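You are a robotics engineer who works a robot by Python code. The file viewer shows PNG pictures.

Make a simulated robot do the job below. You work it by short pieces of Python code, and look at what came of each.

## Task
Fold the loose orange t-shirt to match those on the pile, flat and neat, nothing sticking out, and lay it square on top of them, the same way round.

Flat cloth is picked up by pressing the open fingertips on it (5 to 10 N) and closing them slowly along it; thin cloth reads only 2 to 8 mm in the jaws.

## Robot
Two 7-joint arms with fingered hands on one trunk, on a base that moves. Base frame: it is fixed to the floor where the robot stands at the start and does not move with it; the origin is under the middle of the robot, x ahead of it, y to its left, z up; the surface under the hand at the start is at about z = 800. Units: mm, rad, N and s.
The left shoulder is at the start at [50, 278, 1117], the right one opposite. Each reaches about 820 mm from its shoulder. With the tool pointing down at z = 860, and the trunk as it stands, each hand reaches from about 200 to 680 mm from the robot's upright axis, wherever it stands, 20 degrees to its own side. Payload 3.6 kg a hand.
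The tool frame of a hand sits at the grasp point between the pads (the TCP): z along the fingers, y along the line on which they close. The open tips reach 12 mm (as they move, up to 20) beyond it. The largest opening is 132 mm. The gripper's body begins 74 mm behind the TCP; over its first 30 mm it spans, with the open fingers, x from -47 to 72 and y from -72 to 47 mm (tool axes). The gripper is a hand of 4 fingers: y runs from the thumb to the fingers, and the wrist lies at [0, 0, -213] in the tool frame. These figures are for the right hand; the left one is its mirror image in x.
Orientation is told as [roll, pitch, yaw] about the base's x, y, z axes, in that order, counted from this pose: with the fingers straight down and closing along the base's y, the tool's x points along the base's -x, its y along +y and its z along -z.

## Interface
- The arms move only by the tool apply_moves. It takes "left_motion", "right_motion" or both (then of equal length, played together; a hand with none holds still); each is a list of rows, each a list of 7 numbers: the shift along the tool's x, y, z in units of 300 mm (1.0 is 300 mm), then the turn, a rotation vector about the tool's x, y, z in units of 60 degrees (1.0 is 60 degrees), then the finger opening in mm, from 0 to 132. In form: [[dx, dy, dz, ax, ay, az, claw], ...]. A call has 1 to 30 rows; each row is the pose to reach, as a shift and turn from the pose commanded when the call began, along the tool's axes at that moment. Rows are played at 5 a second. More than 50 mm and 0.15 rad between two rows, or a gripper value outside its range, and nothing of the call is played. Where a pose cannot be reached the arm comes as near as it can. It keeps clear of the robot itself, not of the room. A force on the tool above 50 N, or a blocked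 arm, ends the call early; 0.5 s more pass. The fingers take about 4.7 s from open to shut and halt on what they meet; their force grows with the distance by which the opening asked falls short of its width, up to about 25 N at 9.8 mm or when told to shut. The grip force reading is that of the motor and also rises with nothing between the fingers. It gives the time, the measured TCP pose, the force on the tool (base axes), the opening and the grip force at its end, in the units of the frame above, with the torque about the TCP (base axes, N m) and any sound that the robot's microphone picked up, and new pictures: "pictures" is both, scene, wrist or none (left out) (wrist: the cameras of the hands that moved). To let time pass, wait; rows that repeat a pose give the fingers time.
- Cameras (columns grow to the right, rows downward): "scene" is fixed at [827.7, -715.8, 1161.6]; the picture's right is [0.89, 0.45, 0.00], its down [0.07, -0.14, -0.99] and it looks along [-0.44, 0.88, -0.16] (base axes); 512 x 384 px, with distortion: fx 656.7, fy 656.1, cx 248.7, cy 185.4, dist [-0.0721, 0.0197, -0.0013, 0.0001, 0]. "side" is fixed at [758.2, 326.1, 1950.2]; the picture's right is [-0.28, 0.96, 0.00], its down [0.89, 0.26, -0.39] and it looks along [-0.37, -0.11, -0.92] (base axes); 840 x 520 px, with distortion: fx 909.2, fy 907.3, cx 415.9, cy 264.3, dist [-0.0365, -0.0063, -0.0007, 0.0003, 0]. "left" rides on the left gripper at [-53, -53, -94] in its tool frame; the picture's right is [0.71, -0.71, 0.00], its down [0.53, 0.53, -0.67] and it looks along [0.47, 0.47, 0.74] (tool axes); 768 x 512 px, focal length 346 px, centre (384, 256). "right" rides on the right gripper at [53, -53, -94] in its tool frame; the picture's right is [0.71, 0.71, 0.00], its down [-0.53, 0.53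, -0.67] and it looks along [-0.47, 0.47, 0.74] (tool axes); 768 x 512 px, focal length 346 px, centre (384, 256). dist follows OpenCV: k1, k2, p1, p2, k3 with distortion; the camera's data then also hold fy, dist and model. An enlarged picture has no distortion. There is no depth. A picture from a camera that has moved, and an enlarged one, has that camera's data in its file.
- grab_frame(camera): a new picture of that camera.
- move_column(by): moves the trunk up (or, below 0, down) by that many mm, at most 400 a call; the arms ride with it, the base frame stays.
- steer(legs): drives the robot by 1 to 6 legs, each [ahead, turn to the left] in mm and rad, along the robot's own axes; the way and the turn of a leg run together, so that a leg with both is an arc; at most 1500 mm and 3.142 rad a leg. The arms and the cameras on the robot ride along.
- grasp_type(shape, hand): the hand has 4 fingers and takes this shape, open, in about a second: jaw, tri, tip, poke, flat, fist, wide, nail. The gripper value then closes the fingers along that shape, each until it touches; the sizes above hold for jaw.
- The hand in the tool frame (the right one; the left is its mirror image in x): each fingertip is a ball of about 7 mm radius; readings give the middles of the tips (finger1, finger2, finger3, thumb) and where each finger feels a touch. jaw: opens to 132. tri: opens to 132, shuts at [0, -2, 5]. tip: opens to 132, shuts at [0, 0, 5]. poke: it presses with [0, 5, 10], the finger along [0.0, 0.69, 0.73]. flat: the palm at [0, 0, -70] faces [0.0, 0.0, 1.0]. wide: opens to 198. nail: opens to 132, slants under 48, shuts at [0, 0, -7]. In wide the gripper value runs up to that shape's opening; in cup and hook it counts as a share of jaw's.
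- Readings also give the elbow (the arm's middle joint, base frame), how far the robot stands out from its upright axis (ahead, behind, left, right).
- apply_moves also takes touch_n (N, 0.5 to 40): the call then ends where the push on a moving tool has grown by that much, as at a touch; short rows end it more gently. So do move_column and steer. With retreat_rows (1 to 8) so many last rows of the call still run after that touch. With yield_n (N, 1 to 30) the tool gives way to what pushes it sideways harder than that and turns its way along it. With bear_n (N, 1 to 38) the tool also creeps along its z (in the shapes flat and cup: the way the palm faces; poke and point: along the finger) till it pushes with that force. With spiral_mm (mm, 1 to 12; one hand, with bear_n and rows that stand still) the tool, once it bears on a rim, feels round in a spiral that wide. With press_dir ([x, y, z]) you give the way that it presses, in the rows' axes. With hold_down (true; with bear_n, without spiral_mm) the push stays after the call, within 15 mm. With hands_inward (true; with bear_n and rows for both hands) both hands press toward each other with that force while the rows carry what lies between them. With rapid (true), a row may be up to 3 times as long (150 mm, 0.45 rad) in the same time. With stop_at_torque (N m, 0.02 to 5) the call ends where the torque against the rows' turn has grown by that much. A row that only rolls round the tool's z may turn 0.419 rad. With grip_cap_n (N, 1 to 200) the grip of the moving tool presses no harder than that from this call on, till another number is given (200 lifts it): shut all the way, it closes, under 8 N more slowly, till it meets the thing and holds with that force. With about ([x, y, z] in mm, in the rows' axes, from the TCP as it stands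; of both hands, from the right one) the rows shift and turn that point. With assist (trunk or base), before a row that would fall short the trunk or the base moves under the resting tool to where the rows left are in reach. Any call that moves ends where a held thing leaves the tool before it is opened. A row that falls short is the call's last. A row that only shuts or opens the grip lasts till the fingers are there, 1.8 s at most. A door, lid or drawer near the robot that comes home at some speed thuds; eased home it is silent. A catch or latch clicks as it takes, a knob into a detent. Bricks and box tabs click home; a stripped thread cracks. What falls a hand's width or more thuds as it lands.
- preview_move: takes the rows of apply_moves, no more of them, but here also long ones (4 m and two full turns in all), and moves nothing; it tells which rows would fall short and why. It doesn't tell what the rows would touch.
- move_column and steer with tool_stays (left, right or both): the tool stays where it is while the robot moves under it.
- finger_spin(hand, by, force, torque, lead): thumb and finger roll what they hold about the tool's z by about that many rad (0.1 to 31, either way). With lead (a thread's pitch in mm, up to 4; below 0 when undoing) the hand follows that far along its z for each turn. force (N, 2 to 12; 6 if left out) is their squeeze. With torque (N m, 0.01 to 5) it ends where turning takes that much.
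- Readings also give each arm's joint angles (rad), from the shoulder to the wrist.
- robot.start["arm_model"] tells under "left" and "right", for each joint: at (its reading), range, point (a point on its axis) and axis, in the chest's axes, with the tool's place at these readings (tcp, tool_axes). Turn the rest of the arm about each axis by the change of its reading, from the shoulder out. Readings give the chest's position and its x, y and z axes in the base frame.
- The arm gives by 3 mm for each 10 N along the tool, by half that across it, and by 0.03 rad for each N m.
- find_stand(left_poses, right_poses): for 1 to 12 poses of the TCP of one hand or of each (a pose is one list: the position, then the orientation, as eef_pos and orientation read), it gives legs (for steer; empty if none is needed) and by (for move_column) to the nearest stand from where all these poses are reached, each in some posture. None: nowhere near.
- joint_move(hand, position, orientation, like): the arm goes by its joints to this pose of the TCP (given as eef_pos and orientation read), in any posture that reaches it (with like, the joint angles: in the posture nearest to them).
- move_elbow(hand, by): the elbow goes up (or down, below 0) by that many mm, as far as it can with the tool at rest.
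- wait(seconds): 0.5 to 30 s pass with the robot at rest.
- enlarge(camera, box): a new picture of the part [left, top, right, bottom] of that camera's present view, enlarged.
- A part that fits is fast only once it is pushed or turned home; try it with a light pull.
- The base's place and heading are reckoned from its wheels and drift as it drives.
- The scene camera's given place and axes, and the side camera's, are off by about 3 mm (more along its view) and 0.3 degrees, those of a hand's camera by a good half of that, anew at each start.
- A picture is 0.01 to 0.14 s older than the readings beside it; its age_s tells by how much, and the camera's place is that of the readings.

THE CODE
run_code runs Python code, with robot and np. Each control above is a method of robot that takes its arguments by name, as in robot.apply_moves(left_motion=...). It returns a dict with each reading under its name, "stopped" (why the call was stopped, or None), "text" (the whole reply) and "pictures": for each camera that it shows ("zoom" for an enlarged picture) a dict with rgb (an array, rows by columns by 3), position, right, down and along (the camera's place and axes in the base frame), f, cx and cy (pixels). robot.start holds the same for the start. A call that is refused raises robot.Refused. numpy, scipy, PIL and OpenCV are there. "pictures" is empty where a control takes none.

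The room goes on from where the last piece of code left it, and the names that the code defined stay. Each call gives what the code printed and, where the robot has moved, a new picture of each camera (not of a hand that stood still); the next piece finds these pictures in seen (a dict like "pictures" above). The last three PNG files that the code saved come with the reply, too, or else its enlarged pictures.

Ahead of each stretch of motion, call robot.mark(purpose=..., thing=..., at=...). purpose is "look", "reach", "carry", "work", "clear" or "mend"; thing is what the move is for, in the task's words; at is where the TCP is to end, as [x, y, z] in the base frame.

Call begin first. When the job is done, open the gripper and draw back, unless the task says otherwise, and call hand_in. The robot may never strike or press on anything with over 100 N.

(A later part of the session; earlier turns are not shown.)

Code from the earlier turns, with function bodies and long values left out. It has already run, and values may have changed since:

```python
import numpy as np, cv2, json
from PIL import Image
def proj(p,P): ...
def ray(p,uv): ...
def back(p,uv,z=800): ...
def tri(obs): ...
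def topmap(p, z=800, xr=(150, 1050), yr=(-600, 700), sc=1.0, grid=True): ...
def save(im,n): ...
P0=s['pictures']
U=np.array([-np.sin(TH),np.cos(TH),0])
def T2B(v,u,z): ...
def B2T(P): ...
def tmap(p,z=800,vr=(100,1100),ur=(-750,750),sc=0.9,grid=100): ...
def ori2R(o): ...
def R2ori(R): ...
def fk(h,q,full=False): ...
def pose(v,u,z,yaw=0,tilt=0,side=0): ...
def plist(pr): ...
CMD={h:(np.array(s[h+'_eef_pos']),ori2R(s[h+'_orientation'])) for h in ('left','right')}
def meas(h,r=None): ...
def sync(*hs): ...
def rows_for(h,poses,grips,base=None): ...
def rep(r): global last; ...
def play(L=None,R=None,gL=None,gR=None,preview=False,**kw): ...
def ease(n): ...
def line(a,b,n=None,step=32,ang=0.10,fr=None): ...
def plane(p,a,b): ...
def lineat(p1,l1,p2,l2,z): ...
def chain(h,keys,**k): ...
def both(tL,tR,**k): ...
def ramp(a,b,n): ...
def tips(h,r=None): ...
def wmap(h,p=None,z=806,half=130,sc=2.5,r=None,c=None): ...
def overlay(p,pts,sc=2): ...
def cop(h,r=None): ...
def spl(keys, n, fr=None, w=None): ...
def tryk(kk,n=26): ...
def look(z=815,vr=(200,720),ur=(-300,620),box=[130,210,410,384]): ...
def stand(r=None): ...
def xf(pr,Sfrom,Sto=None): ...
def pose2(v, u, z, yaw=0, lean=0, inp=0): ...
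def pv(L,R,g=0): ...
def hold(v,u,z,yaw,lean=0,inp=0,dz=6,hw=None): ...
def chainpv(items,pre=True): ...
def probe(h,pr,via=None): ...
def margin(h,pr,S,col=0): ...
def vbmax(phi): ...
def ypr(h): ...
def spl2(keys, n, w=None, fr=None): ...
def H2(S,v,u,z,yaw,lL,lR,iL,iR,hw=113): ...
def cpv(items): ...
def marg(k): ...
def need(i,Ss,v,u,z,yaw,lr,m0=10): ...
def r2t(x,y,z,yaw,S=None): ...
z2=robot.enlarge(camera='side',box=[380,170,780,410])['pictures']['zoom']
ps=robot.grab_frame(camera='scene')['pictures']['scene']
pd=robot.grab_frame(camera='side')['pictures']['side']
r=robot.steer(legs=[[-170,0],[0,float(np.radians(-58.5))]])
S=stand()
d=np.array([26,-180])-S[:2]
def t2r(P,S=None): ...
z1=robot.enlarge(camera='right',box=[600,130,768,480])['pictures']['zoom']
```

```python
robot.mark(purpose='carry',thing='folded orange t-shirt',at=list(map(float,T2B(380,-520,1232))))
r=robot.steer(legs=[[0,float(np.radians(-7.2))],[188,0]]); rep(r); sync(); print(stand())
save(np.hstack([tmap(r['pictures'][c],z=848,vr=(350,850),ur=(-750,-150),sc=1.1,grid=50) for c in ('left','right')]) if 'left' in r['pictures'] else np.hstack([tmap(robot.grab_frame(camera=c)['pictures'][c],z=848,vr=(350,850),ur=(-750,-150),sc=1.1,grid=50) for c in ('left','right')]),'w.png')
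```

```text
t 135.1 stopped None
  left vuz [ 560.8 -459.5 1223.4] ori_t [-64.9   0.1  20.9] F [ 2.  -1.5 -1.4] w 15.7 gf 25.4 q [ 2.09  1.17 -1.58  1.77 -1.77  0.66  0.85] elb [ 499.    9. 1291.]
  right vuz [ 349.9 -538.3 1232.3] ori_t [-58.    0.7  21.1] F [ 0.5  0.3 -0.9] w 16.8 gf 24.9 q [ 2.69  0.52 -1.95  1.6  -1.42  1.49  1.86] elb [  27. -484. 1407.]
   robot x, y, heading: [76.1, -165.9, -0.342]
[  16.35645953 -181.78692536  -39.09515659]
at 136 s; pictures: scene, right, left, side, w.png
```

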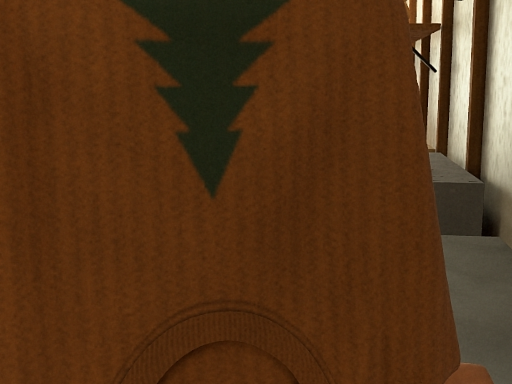

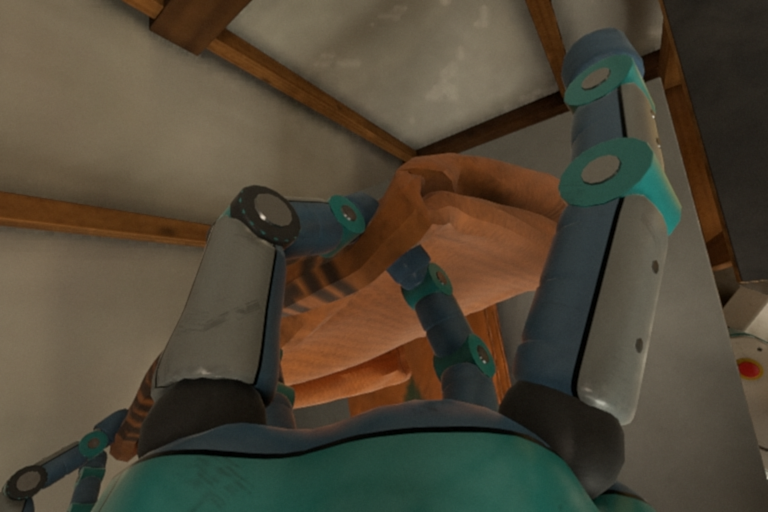

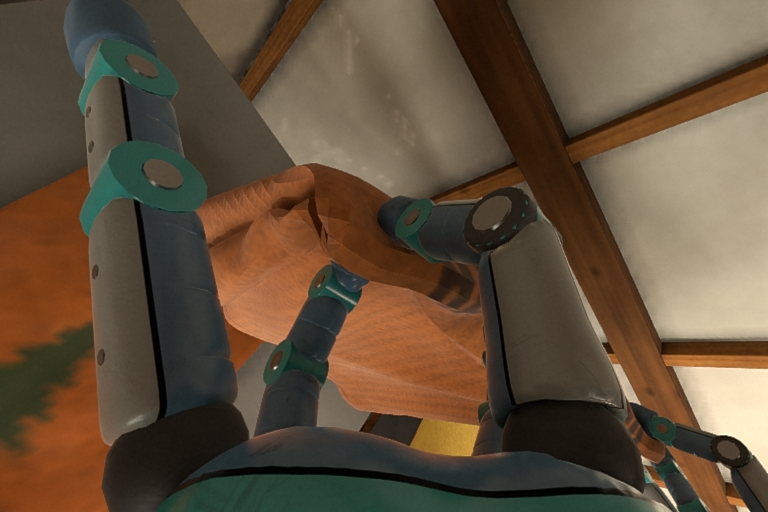

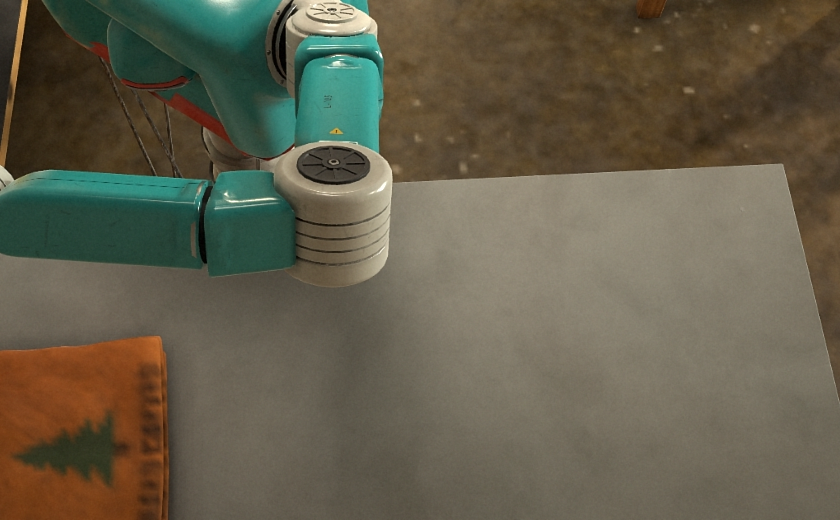

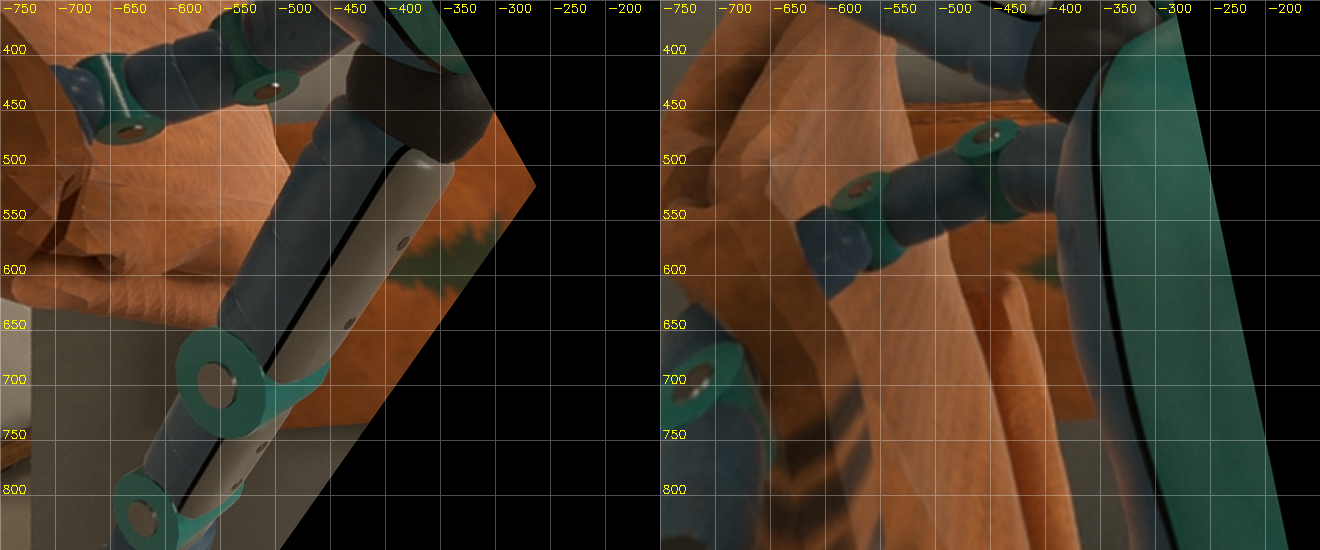

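```python
def backu(p,uv,u):
    r_=ray(p,uv); t=(u-p['position']@U)/(r_@U); return B2T(p['position']+r_*t[:,None])
print('at lift (TCP z 1191):',backu(P0['scene'],[[178,253],[210,245],[255,247],[310,252],[349,252]],125).round(0).tolist())
print('after turn (TCP z 1228):',backu(ps,[[263,232],[274,235],[292,233]],85).round(0).tolist())
zl=robot.enlarge(camera='left',box=[190,250,500,440])['pictures']['zoom']
zr=robot.enlarge(camera='right',box=[270,200,580,420])['pictures']['zoom']
S2=tuple(stand())
print('start',[[need(i,[S2],607,u,1165,yw,(40,95),8) for i in (0,1)] for u,yw in ((-612,6),(-620,8),(-630,8))])
def turned(S,deg,adv=0):
    a=np.radians(S[2]); b=np.radians(S[2]+deg); c=np.array(S[:2])+44*np.array([np.cos(a),np.sin(a)]); o=c+(adv-44)*np.array([np.cos(b),np.sin(b)]); return (o[0],o[1],S[2]+deg)
for d1,a1,d2,a2 in ((11,20,13,20),(13,25,12,18),(12,25,14,22)):
    S3=turned(S2,d1,a1); S4=turned(S3,d2,a2); print(np.round(S3),round(vbmax(S3[2])),np.round(S4),round(vbmax(S4[2])))
    for u,z in ((-525,1122),(-495,1095)): print('  t1',u,[need(i,[S2,S3],602,u,z,-2,(20,90),8) for i in (0,1)])
    for u,z in ((-400,1003),(-365,970)): print('  t2',u,[need(i,[S3,S4],595,u,z,-3,(15,85),8) for i in (0,1)])
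    print('  end',[need(i,[S4],588,-268,872,-3,(10,60),8) for i in (0,1)])
```

```text
at lift (TCP z 1191): [[281.0, 125.0, 867.0], [337.0, 125.0, 883.0], [415.0, 125.0, 882.0], [508.0, 125.0, 877.0], [573.0, 125.0, 879.0]]
after turn (TCP z 1228): [[432.0, 85.0, 918.0], [450.0, 85.0, 914.0], [480.0, 85.0, 918.0]]
start [[(9, 90, 95), (12, 65, 95)], [(9, 90, 95), (9, 70, 95)], [(12, 95, 95), (6, 95, 95)]]
[  29. -198.  -28.] 39 [  45. -213.  -15.] 62
  t1 -525 [(12, 80, 90), (21, 20, 25)]
  t1 -495 [(6, 75, 90), (21, 20, 20)]
  t2 -400 [(6, 65, 85), (3, 15, 15)]
  t2 -365 [(3, 60, 80), (9, 15, 15)]
  end [(0, 25, 60), (0, 10, 10)]
[  33. -201.  -26.] 42 [  48. -214.  -14.] 64
  t1 -525 [(12, 90, 90), (21, 20, 25)]
  t1 -495 [(6, 85, 90), (21, 20, 20)]
  t2 -400 [(6, 70, 80), (0, 15, 15)]
  t2 -365 [(3, 65, 75), (6, 15, 15)]
  end [(0, 25, 60), (0, 10, 10)]
[  34. -201.  -27.] 41 [  51. -216.  -13.] 67
  t1 -525 [(12, 80, 90), (21, 20, 25)]
  t1 -495 [(6, 75, 90), (21, 20, 20)]
  t2 -400 [(6, 70, 75), (3, 15, 15)]
  t2 -365 [(3, 65, 70), (6, 15, 15)]
  end [(0, 30, 60), (0, 10, 15)]
at 138 s; pictures: 187_zoom.png, 188_zoom.png
```

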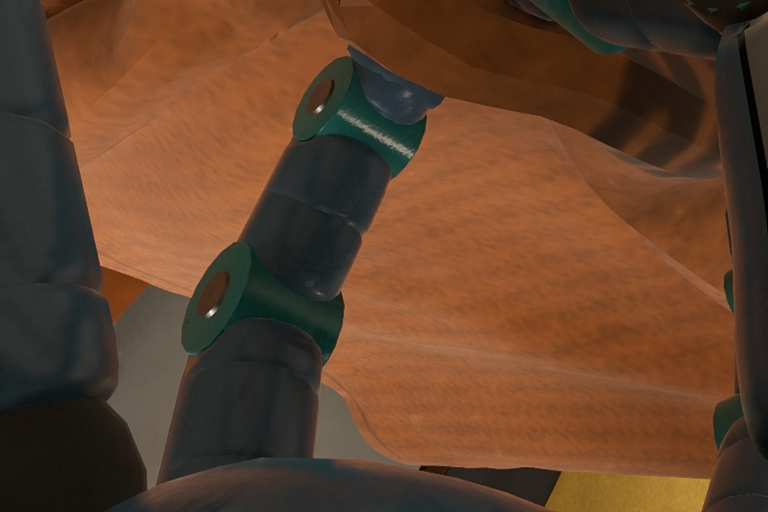

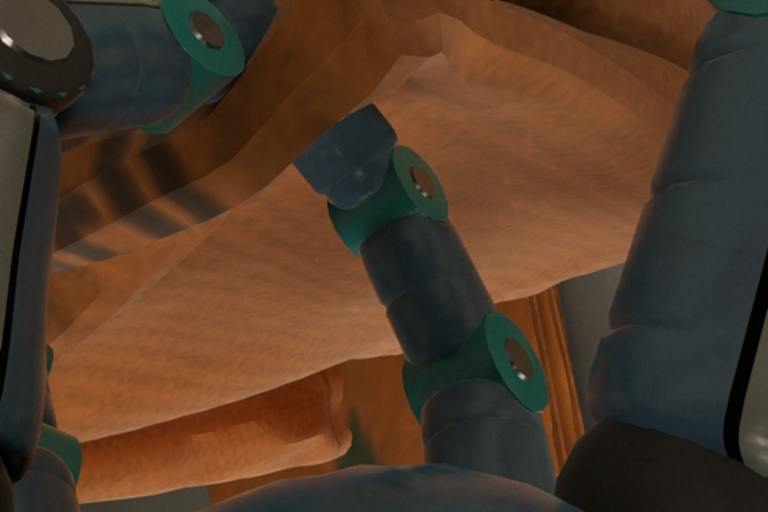

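```python
S3=turned(S2,12,25); S4=turned(S3,14,20)
K0=(607,-618,1180,7,90,68,12,12)
K1=(602,-535,1137,0,88,45,14,23)
K2=(595,-400,1003,-3,70,25,8,9)
K3=(588,-268,872,-3,36,20,2,7)
seq=[(S2,)+K0,(S2,)+K1,(S3,)+K1,(S3,)+K2,(S4,)+K2,(S4,)+K3]
print([marg(k) for k in seq]); cpv([(S2,540,-560,1215,14,78,62,6,6)]+seq)
```

```text
[[11, 14], [52, 15], [19, 108], [60, 19], [13, 129], [21, 16]]
every row is in reach
at 138 s; pictures: scene, side
```

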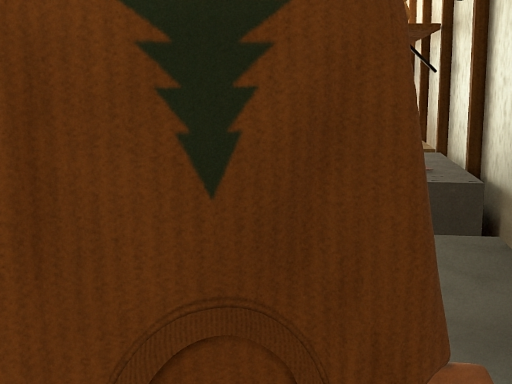

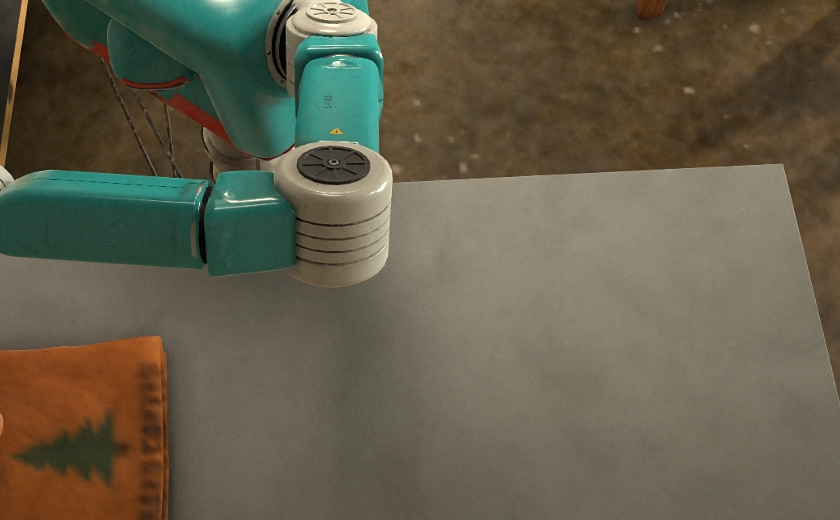

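```python
def curkey(lL,lR,iL=0,iR=0):
    a=B2T(CMD['left'][0]); b=B2T(CMD['right'][0]); d=a-b
    return ((a[0]+b[0])/2,(a[1]+b[1])/2,(a[2]+b[2]-8)/2,np.degrees(np.arctan2(d[1],d[0])),lL,lR,iL,iR,np.linalg.norm(d[:2])/2)
k=curkey(65,58); print(np.round(k,1))
L,R=spl2([k,(545,-568,1214,13,79,63,6,6,113),(607,-618,1185,7,90,68,12,12,112.5)],14)
if pv(L,R,0):
    robot.mark(purpose='carry',thing='folded orange t-shirt',at=list(map(float,R[-1][0])))
    r=play(L,R,0,0,pictures='wrist')
```

```text
[ 455.3 -498.9 1223.8   20.5   65.    58.     0.     0.   112.6]
every row is in reach
t 142.7 stopped None
  left vuz [ 718.8 -604.2 1185.3] ori_t [-89.8   0.1  19. ] F [ 2.2 -1.7 -1.8] w 15.7 gf 24.7 q [ 1.89  0.57 -2.03  0.71 -1.79 -0.25  0.94] elb [ 484. -165. 1211.]
  right vuz [ 495.4 -631.4 1193. ] ori_t [-68.5  -4.3  18.2] F [ 1.   0.4 -0.9] w 16.5 gf 25.2 q [ 2.27  0.22 -1.92  0.93 -1.86  1.44  1.74] elb [ 143. -499. 1289.]
   left joints allow a turn about the tool's z of: [4.538, -2.094] | right joints allow a turn about the tool's z of: [1.222, -0.698] | robot x, y, heading: [76.0, -165.9, -0.342]
at 143 s; pictures: scene, right, left, side
```

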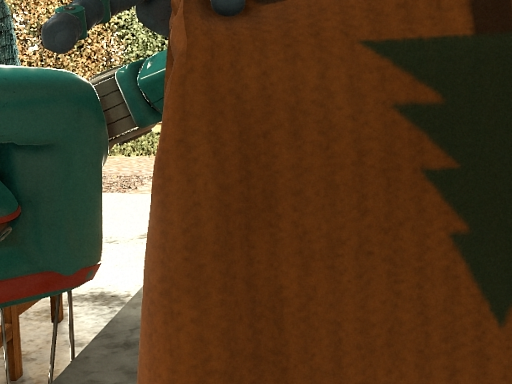

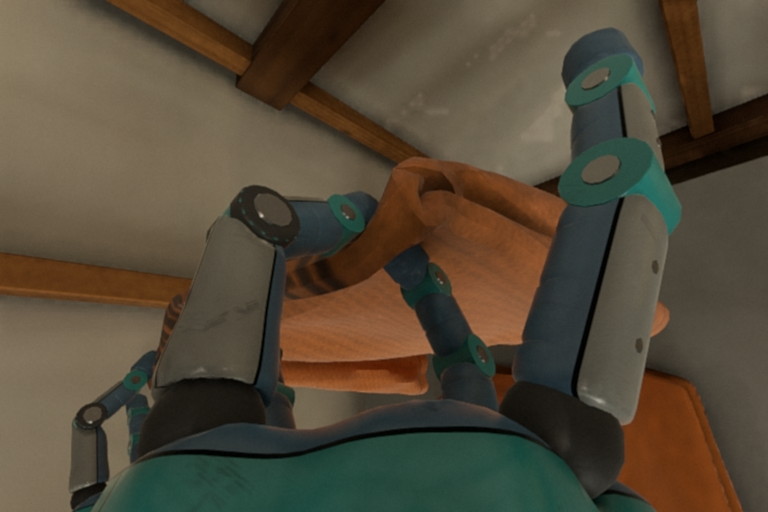

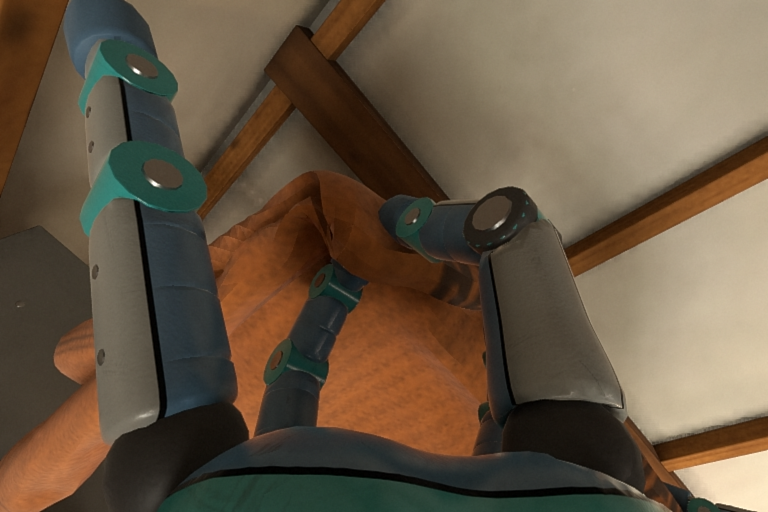

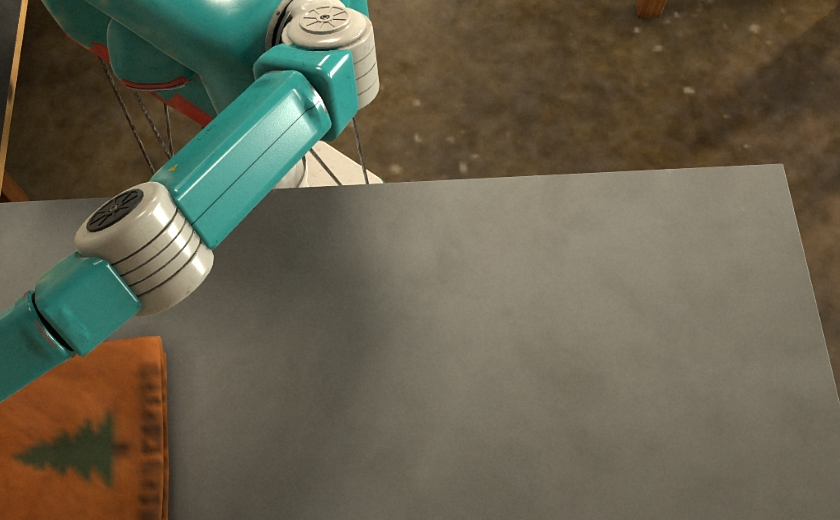

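```python
pr_=seen['right']; pl_=seen['left']
print('pile near collar corner',B2T(back(pr_,[[692,382],[650,371],[737,510]],848)).round(0))
for z in (865,880): print(z,'hem near, mid, far (right cam)',B2T(back(pr_,[[668,316],[655,335],[510,343],[428,358],[427,390]],z)).round(0).tolist(),'left cam',B2T(back(pl_,[[55,358],[0,470]],z)).round(0).tolist())
save(np.hstack([tmap(p_,z=865,vr=(350,850),ur=(-850,-400),sc=1.4,grid=50) for p_ in (pl_,pr_)]),'w.png')
```

```text
pile near collar corner [[ 457. -570.  848.]
 [ 486. -580.  848.]
 [ 454. -474.  848.]]
865 hem near, mid, far (right cam) [[458.0, -627.0, 865.0], [472.0, -612.0, 865.0], [612.0, -618.0, 865.0], [738.0, -608.0, 865.0], [744.0, -566.0, 865.0]] left cam [[801.0, -642.0, 865.0], [760.0, -572.0, 865.0]]
880 hem near, mid, far (right cam) [[457.0, -626.0, 880.0], [470.0, -611.0, 880.0], [605.0, -616.0, 880.0], [726.0, -607.0, 880.0], [732.0, -566.0, 880.0]] left cam [[798.0, -636.0, 880.0], [759.0, -569.0, 880.0]]
at 143 s; pictures: w.png
```

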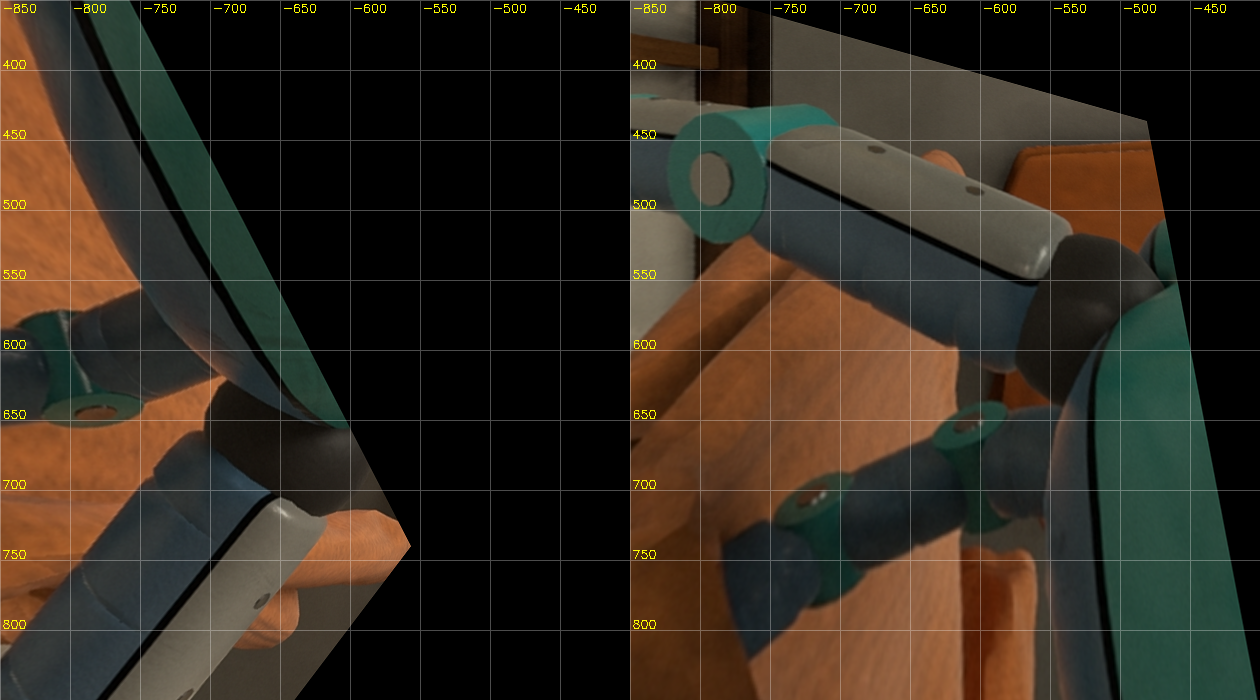

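```python
keys=[(607,-618,1185,7,90,68,12,12,112.5),(606,-616,1162,6,90,66,14,12,112.5),(605,-592,1147,3.5,90,60,15,15,112.5),(603,-558,1141,1.5,89,51,15,20,112.5),(602,-535,1131,0,88,45,14,23,112.5)]
print([marg((S2,)+k[:8]) for k in keys])
L,R=spl2(keys,12)
if pv(L,R,0):
    robot.mark(purpose='carry',thing='folded orange t-shirt',at=list(map(float,R[-1][0])))
    r=play(L,R,0,0,pictures='wrist')
    save(np.hstack([tmap(r['pictures'][c],z=850,vr=(350,850),ur=(-800,-350),sc=1.4,grid=50) for c in ('left','right')]),'w.png')
```

```text
[[11, 13], [15, 14], [27, 9], [45, 14], [53, 17]]
every row is in reach
t 146.6 stopped None
  left vuz [ 713.7 -535.  1131.1] ori_t [-88.2  -0.4  14.2] F [ 2.  -1.9 -1.6] w 15.4 gf 24.8 q [ 1.74  0.88 -1.79  1.12 -1.76 -0.25  0.59] elb [ 528.  -77. 1195.]
  right vuz [ 489.2 -534.4 1138.9] ori_t [-47.2 -16.2  16.5] F [ 1.5 -0.4 -1.3] w 16.5 gf 24.5 q [ 2.22  0.26 -1.65  1.09 -1.74  1.48  1.99] elb [ 140. -512. 1287.]
   left joints allow a turn about the tool's z of: [4.363, -2.269] | right joints allow a turn about the tool's z of: [1.047, -4.887] | robot x, y, heading: [76.0, -165.9, -0.342]
at 147 s; pictures: scene, right, left, side, w.png
```

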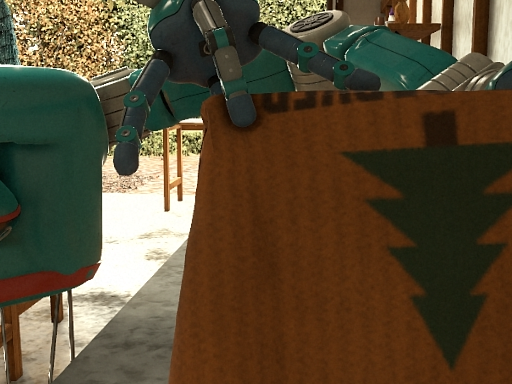

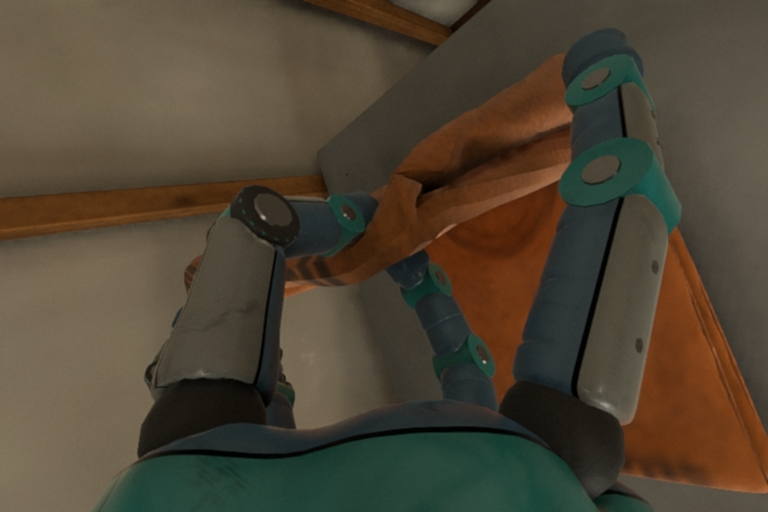

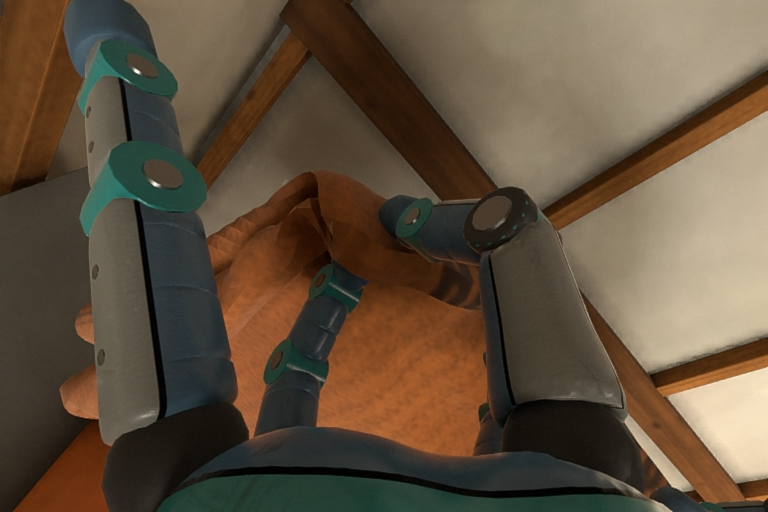

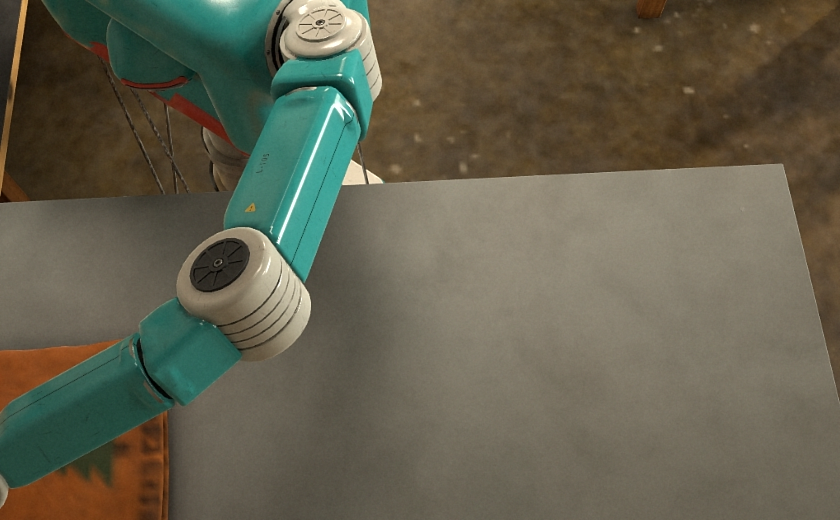

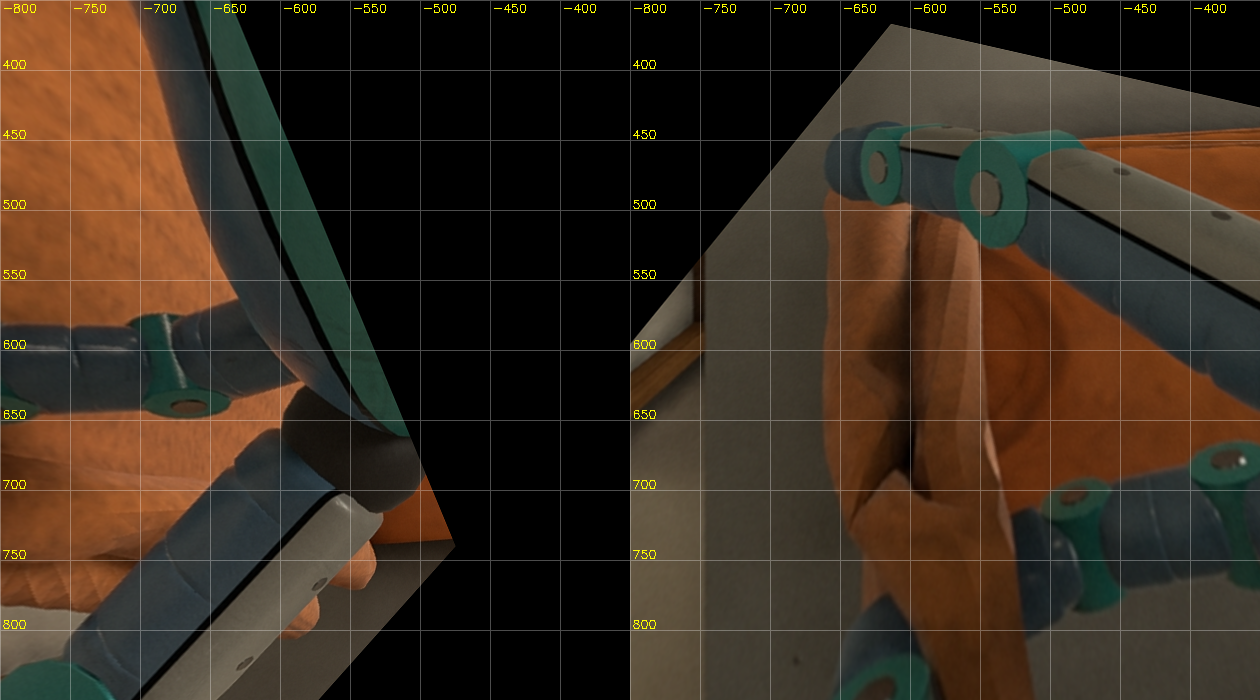

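```python
psn=seen['scene']
for u_ in (-560,-590,-620):
    print(u_,'trunk,tip,near edge top, near edge low',backu(psn,[[440,113],[452,368],[202,110],[170,380]],u_).round(0).tolist())
print('cams',B2T(seen['left']['position']).round(0),B2T(seen['right']['position']).round(0))
zl=robot.enlarge(camera='left',box=[0,200,330,512])['pictures']['zoom']
zr=robot.enlarge(camera='right',box=[380,20,700,270])['pictures']['zoom']
```

```text
-560 trunk,tip,near edge top, near edge low [[603.0, -560.0, 1143.0], [618.0, -560.0, 987.0], [463.0, -560.0, 1144.0], [439.0, -560.0, 968.0]]
-590 trunk,tip,near edge top, near edge low [[598.0, -590.0, 1145.0], [612.0, -590.0, 1000.0], [469.0, -590.0, 1145.0], [447.0, -590.0, 983.0]]
-620 trunk,tip,near edge top, near edge low [[594.0, -620.0, 1146.0], [606.0, -620.0, 1013.0], [475.0, -620.0, 1147.0], [455.0, -620.0, 998.0]]
cams [ 743. -432. 1188.] [ 403. -526. 1223.]
at 147 s; pictures: 197_zoom.png, 198_zoom.png
```

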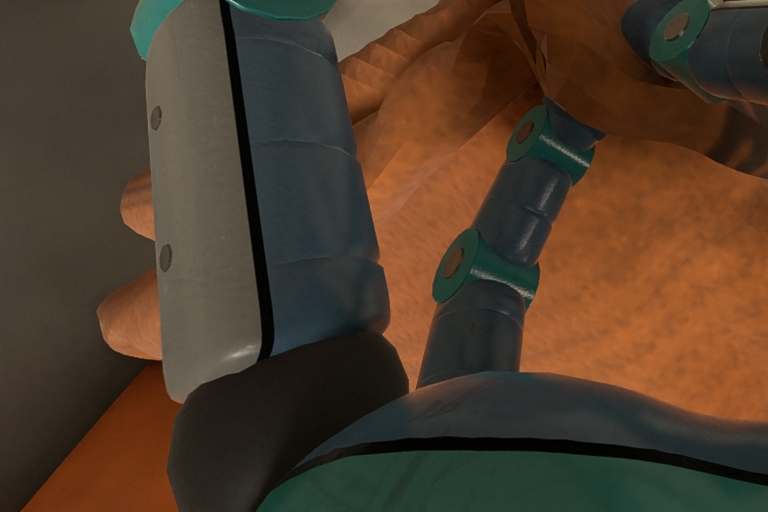

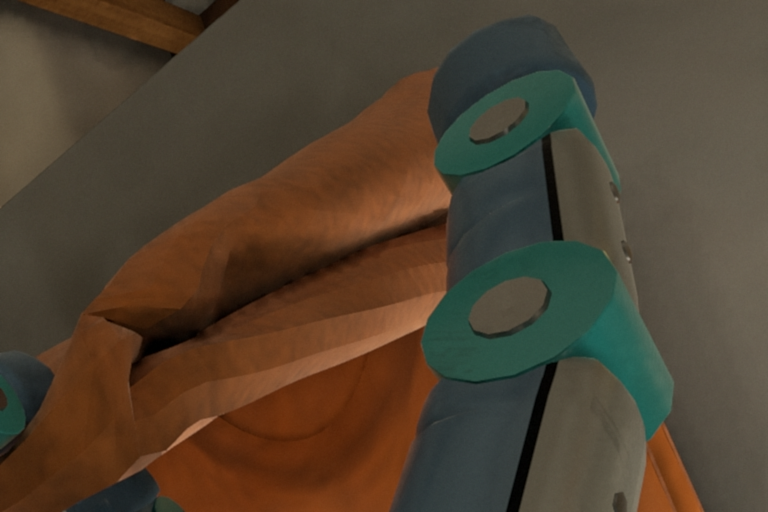

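```python
robot.mark(purpose='carry',thing='folded orange t-shirt',at=list(map(float,CMD['right'][0])))
r=robot.steer(legs=[[0,float(np.radians(12))],[24,0]],tool_stays='both'); rep(r); sync(); print(stand())
S3=tuple(stand()); S4=turned(S3,14,20)
k=curkey(88,45,14,23); print(np.round(k,1))
keys=[k,(590,-505,1108,-1.5,84,42,11,15,112.5),(588,-455,1060,-2.5,77,34,8,8,112.5),(588,-400,1005,-3,70,26,7,6,112.5)]
print([marg((S3,)+tuple(k_[:8])) for k_ in keys],marg((S4,)+keys[-1][:8]))
L,R=spl2(keys,12); ok=pv(L,R,0)
```

```text
t 151.1 stopped None
  left vuz [ 714.4 -538.2 1130.5] ori_t [-88.1  -0.4  13.9] F [ 2.  -1.9 -2.7] w 15.4 gf 25.2 q [ 1.84  0.52 -1.97  0.83 -1.93 -0.4   0.96] elb [ 487. -107. 1195.]
  right vuz [ 490.2 -537.4 1139.3] ori_t [-47.3 -15.9  16.5] F [ 1.3 -0.2 -1.1] w 16.2 gf 24.9 q [ 2.23  0.55 -1.69  1.48 -1.72  1.61  2.22] elb [ 182. -577. 1315.]
   robot x, y, heading: [99.4, -177.5, -0.139]
[  34.4478467  -200.49926648  -27.46411335]
[ 6.0230e+02 -5.3780e+02  1.1309e+03 -2.0000e-01  8.8000e+01  4.5000e+01
  1.4000e+01  2.3000e+01  1.1210e+02]
[[19, 109], [36, 78], [50, 36], [66, 6]] [18, 121]
every row is in reach
at 151 s; pictures: scene, right, left, side
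```

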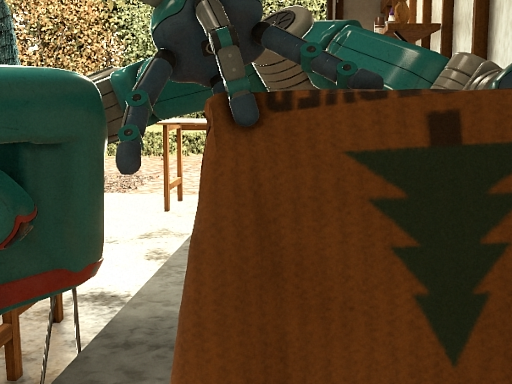

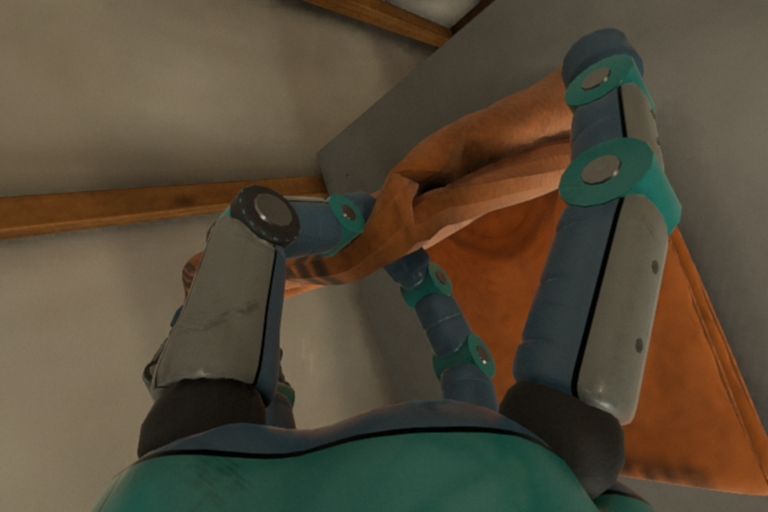

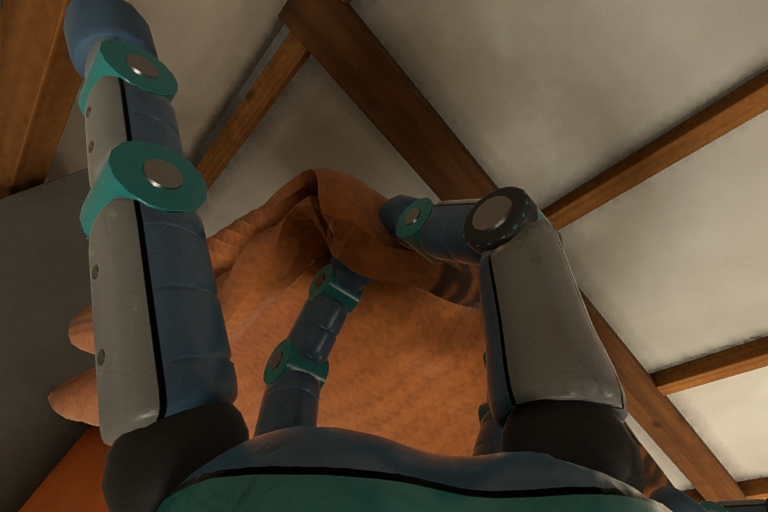

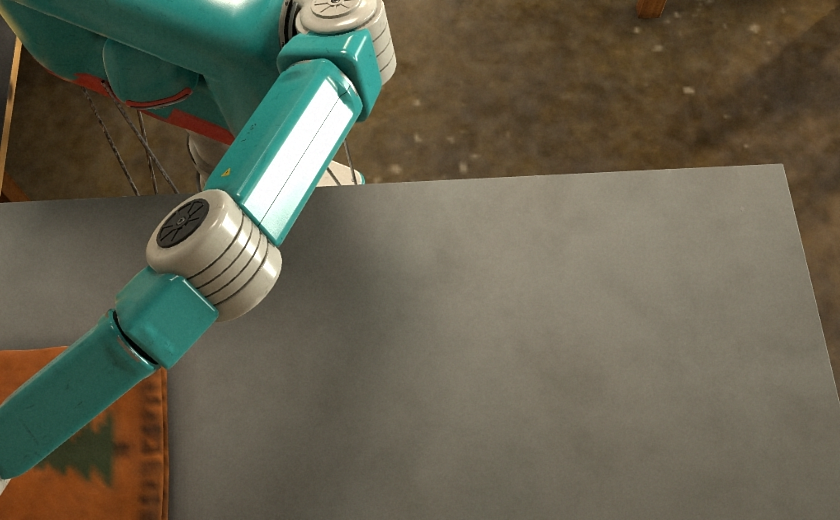

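```python
robot.mark(purpose='carry',thing='folded orange t-shirt',at=list(map(float,R[-1][0])))
r=play(L,R,0,0,pictures='wrist')
save(np.hstack([tmap(r['pictures'][c],z=865,vr=(380,850),ur=(-720,-270),sc=1.4,grid=50) for c in ('left','right')]),'w.png')
```

```text
t 154.5 stopped None
  left vuz [ 700.3 -405.9 1005. ] ori_t [-70.1  -2.6   3.8] F [ 1.8 -1.8 -1.8] w 15.4 gf 24.5 q [ 1.87  0.8  -2.26  1.21 -2.17 -0.58  1.02] elb [ 506.  -22. 1216.]
  right vuz [ 475.7 -394.3 1012.6] ori_t [-26.   -5.1  -0.4] F [ 0.8 -0.6 -0.8] w 16.2 gf 25.1 q [ 2.07  0.16 -1.57  1.13 -1.42  1.7   2.44] elb [ 246. -494. 1237.]
   left joints allow a turn about the tool's z of: [4.363, -2.094] | right joints allow a turn about the tool's z of: [0.349, -5.411] | robot x, y, heading: [99.4, -177.5, -0.139]
at 155 s; pictures: scene, right, left, side, w.png
```

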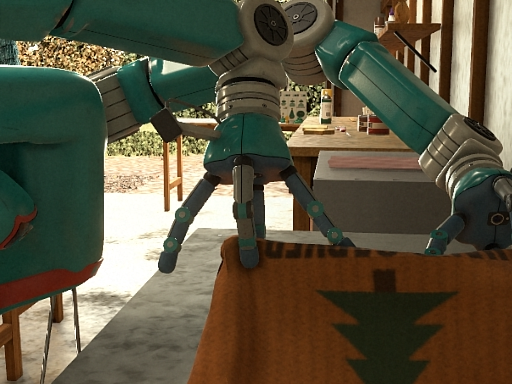

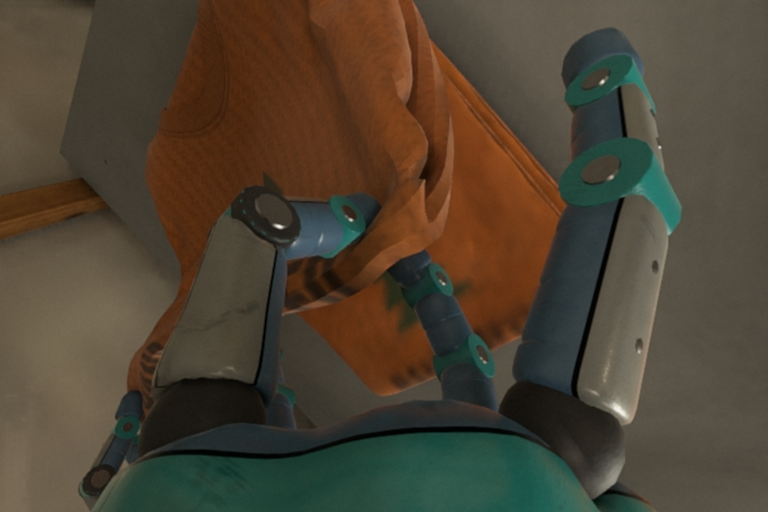

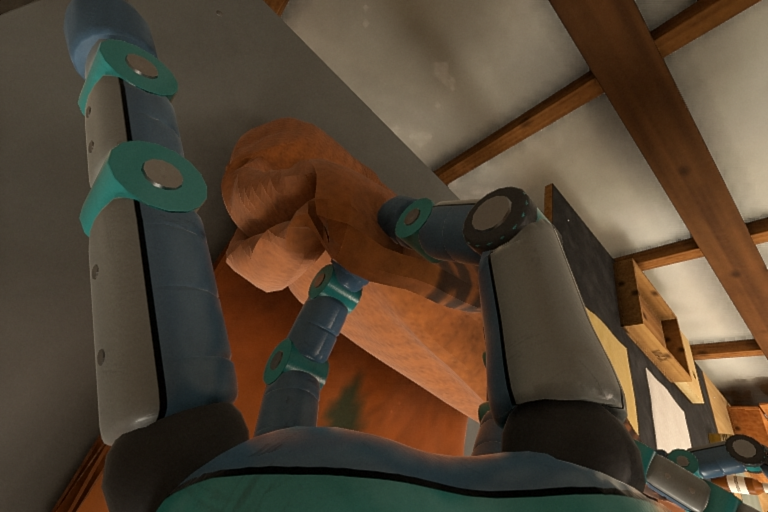

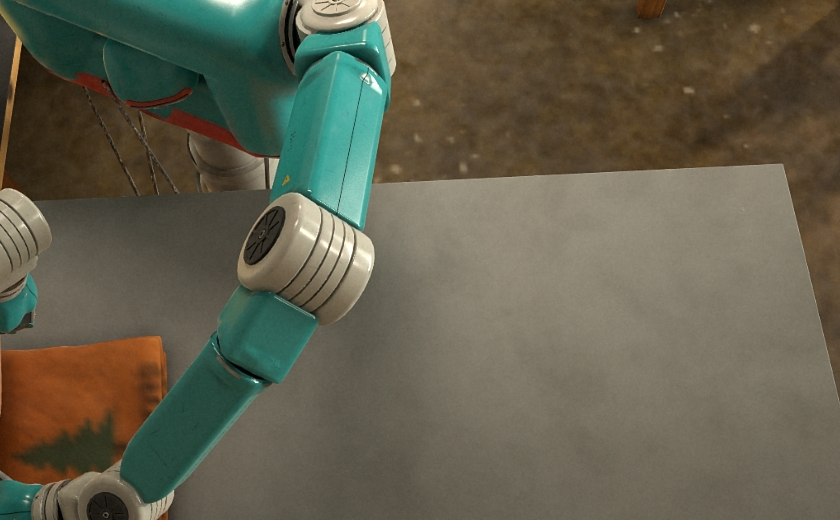

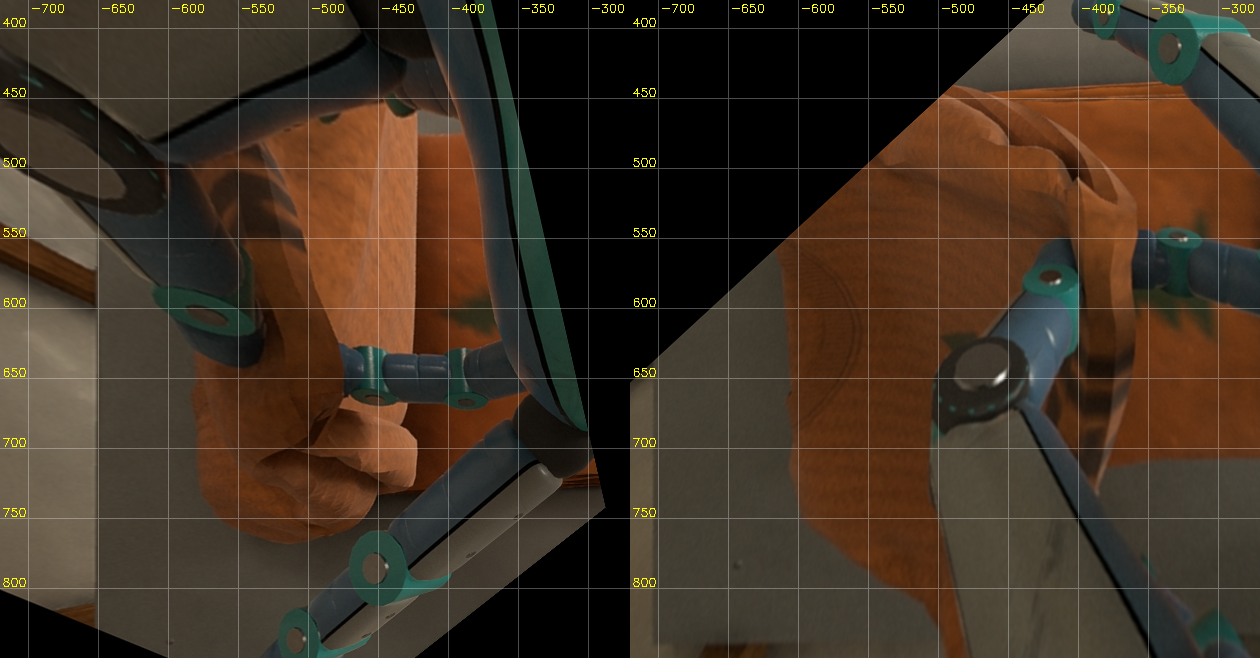

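```python
robot.mark(purpose='carry',thing='folded orange t-shirt',at=list(map(float,CMD['right'][0])))
r=robot.steer(legs=[[0,float(np.radians(14))],[22,0]],tool_stays='both'); rep(r); sync(); print(stand())
S4=tuple(stand()); k=curkey(70,26,7,6); print(np.round(k,1))
keys=[k,(587,-345,950,-3,60,26,4,4,113),(587,-305,908,-3,50,25,2,4,113.5),(587,-283,889,-3,44,24,2,5,113.5)]
print([marg((S4,)+tuple(k_[:8])) for k_ in keys])
L,R=spl2(keys,12)
if pv(L,R,0):
    robot.mark(purpose='carry',thing='folded orange t-shirt',at=list(map(float,R[-1][0])))
    r=play(L,R,0,0,pictures='wrist')
    save(np.hstack([tmap(r['pictures'][c],z=872,vr=(380,830),ur=(-660,-200),sc=1.4,grid=50) for c in ('left','right')]),'w.png')
```

```text
t 158.8 stopped None
  left vuz [ 702.4 -409.5 1005.4] ori_t [-70.   -2.4   3.2] F [ 1.8 -1.4 -2.3] w 15.4 gf 25.2 q [ 1.86  0.42 -2.28  0.85 -2.24 -0.75  1.23] elb [ 468.  -51. 1184.]
  right vuz [ 477.2 -397.7 1012.8] ori_t [-26.4  -5.1  -1. ] F [ 1.  -0.5 -0.8] w 15.9 gf 25.0 q [ 2.05  0.46 -1.6   1.53 -1.35  1.72  2.76] elb [ 319. -549. 1260.]
   robot x, y, heading: [127.9, -193.4, 0.097]
[  56.00560013 -225.00076167  -13.94230939]
[ 589.8 -403.6 1005.1   -3.    70.    26.     7.     6.   112.7]
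[[27, 117], [35, 67], [34, 20], [37, -5]]
every row is in reach
t 163.0 stopped None
  left vuz [ 700.2 -288.7  889.4] ori_t [-44.1  -1.6  -1.6] F [ 1.1 -1.6 -1.7] w 15.1 gf 24.8 q [ 1.87  0.46 -2.55  0.95 -2.53 -0.82  1.37] elb [ 473.  -31. 1187.]
  right vuz [ 474.6 -277.3  896.4] ori_t [-24.2  -4.5  -1.2] F [ 1.  -0.8 -0.6] w 15.7 gf 24.9 q [ 1.86  0.04 -1.57  1.22 -1.5   1.68  2.88] elb [ 345. -446. 1161.]
   left joints allow a turn about the tool's z of: [4.538, -1.571] | right joints allow a turn about the tool's z of: [0.0, -5.76] | robot x, y, heading: [127.9, -193.4, 0.097]
at 163 s; pictures: scene, right, left, side, w.png
```

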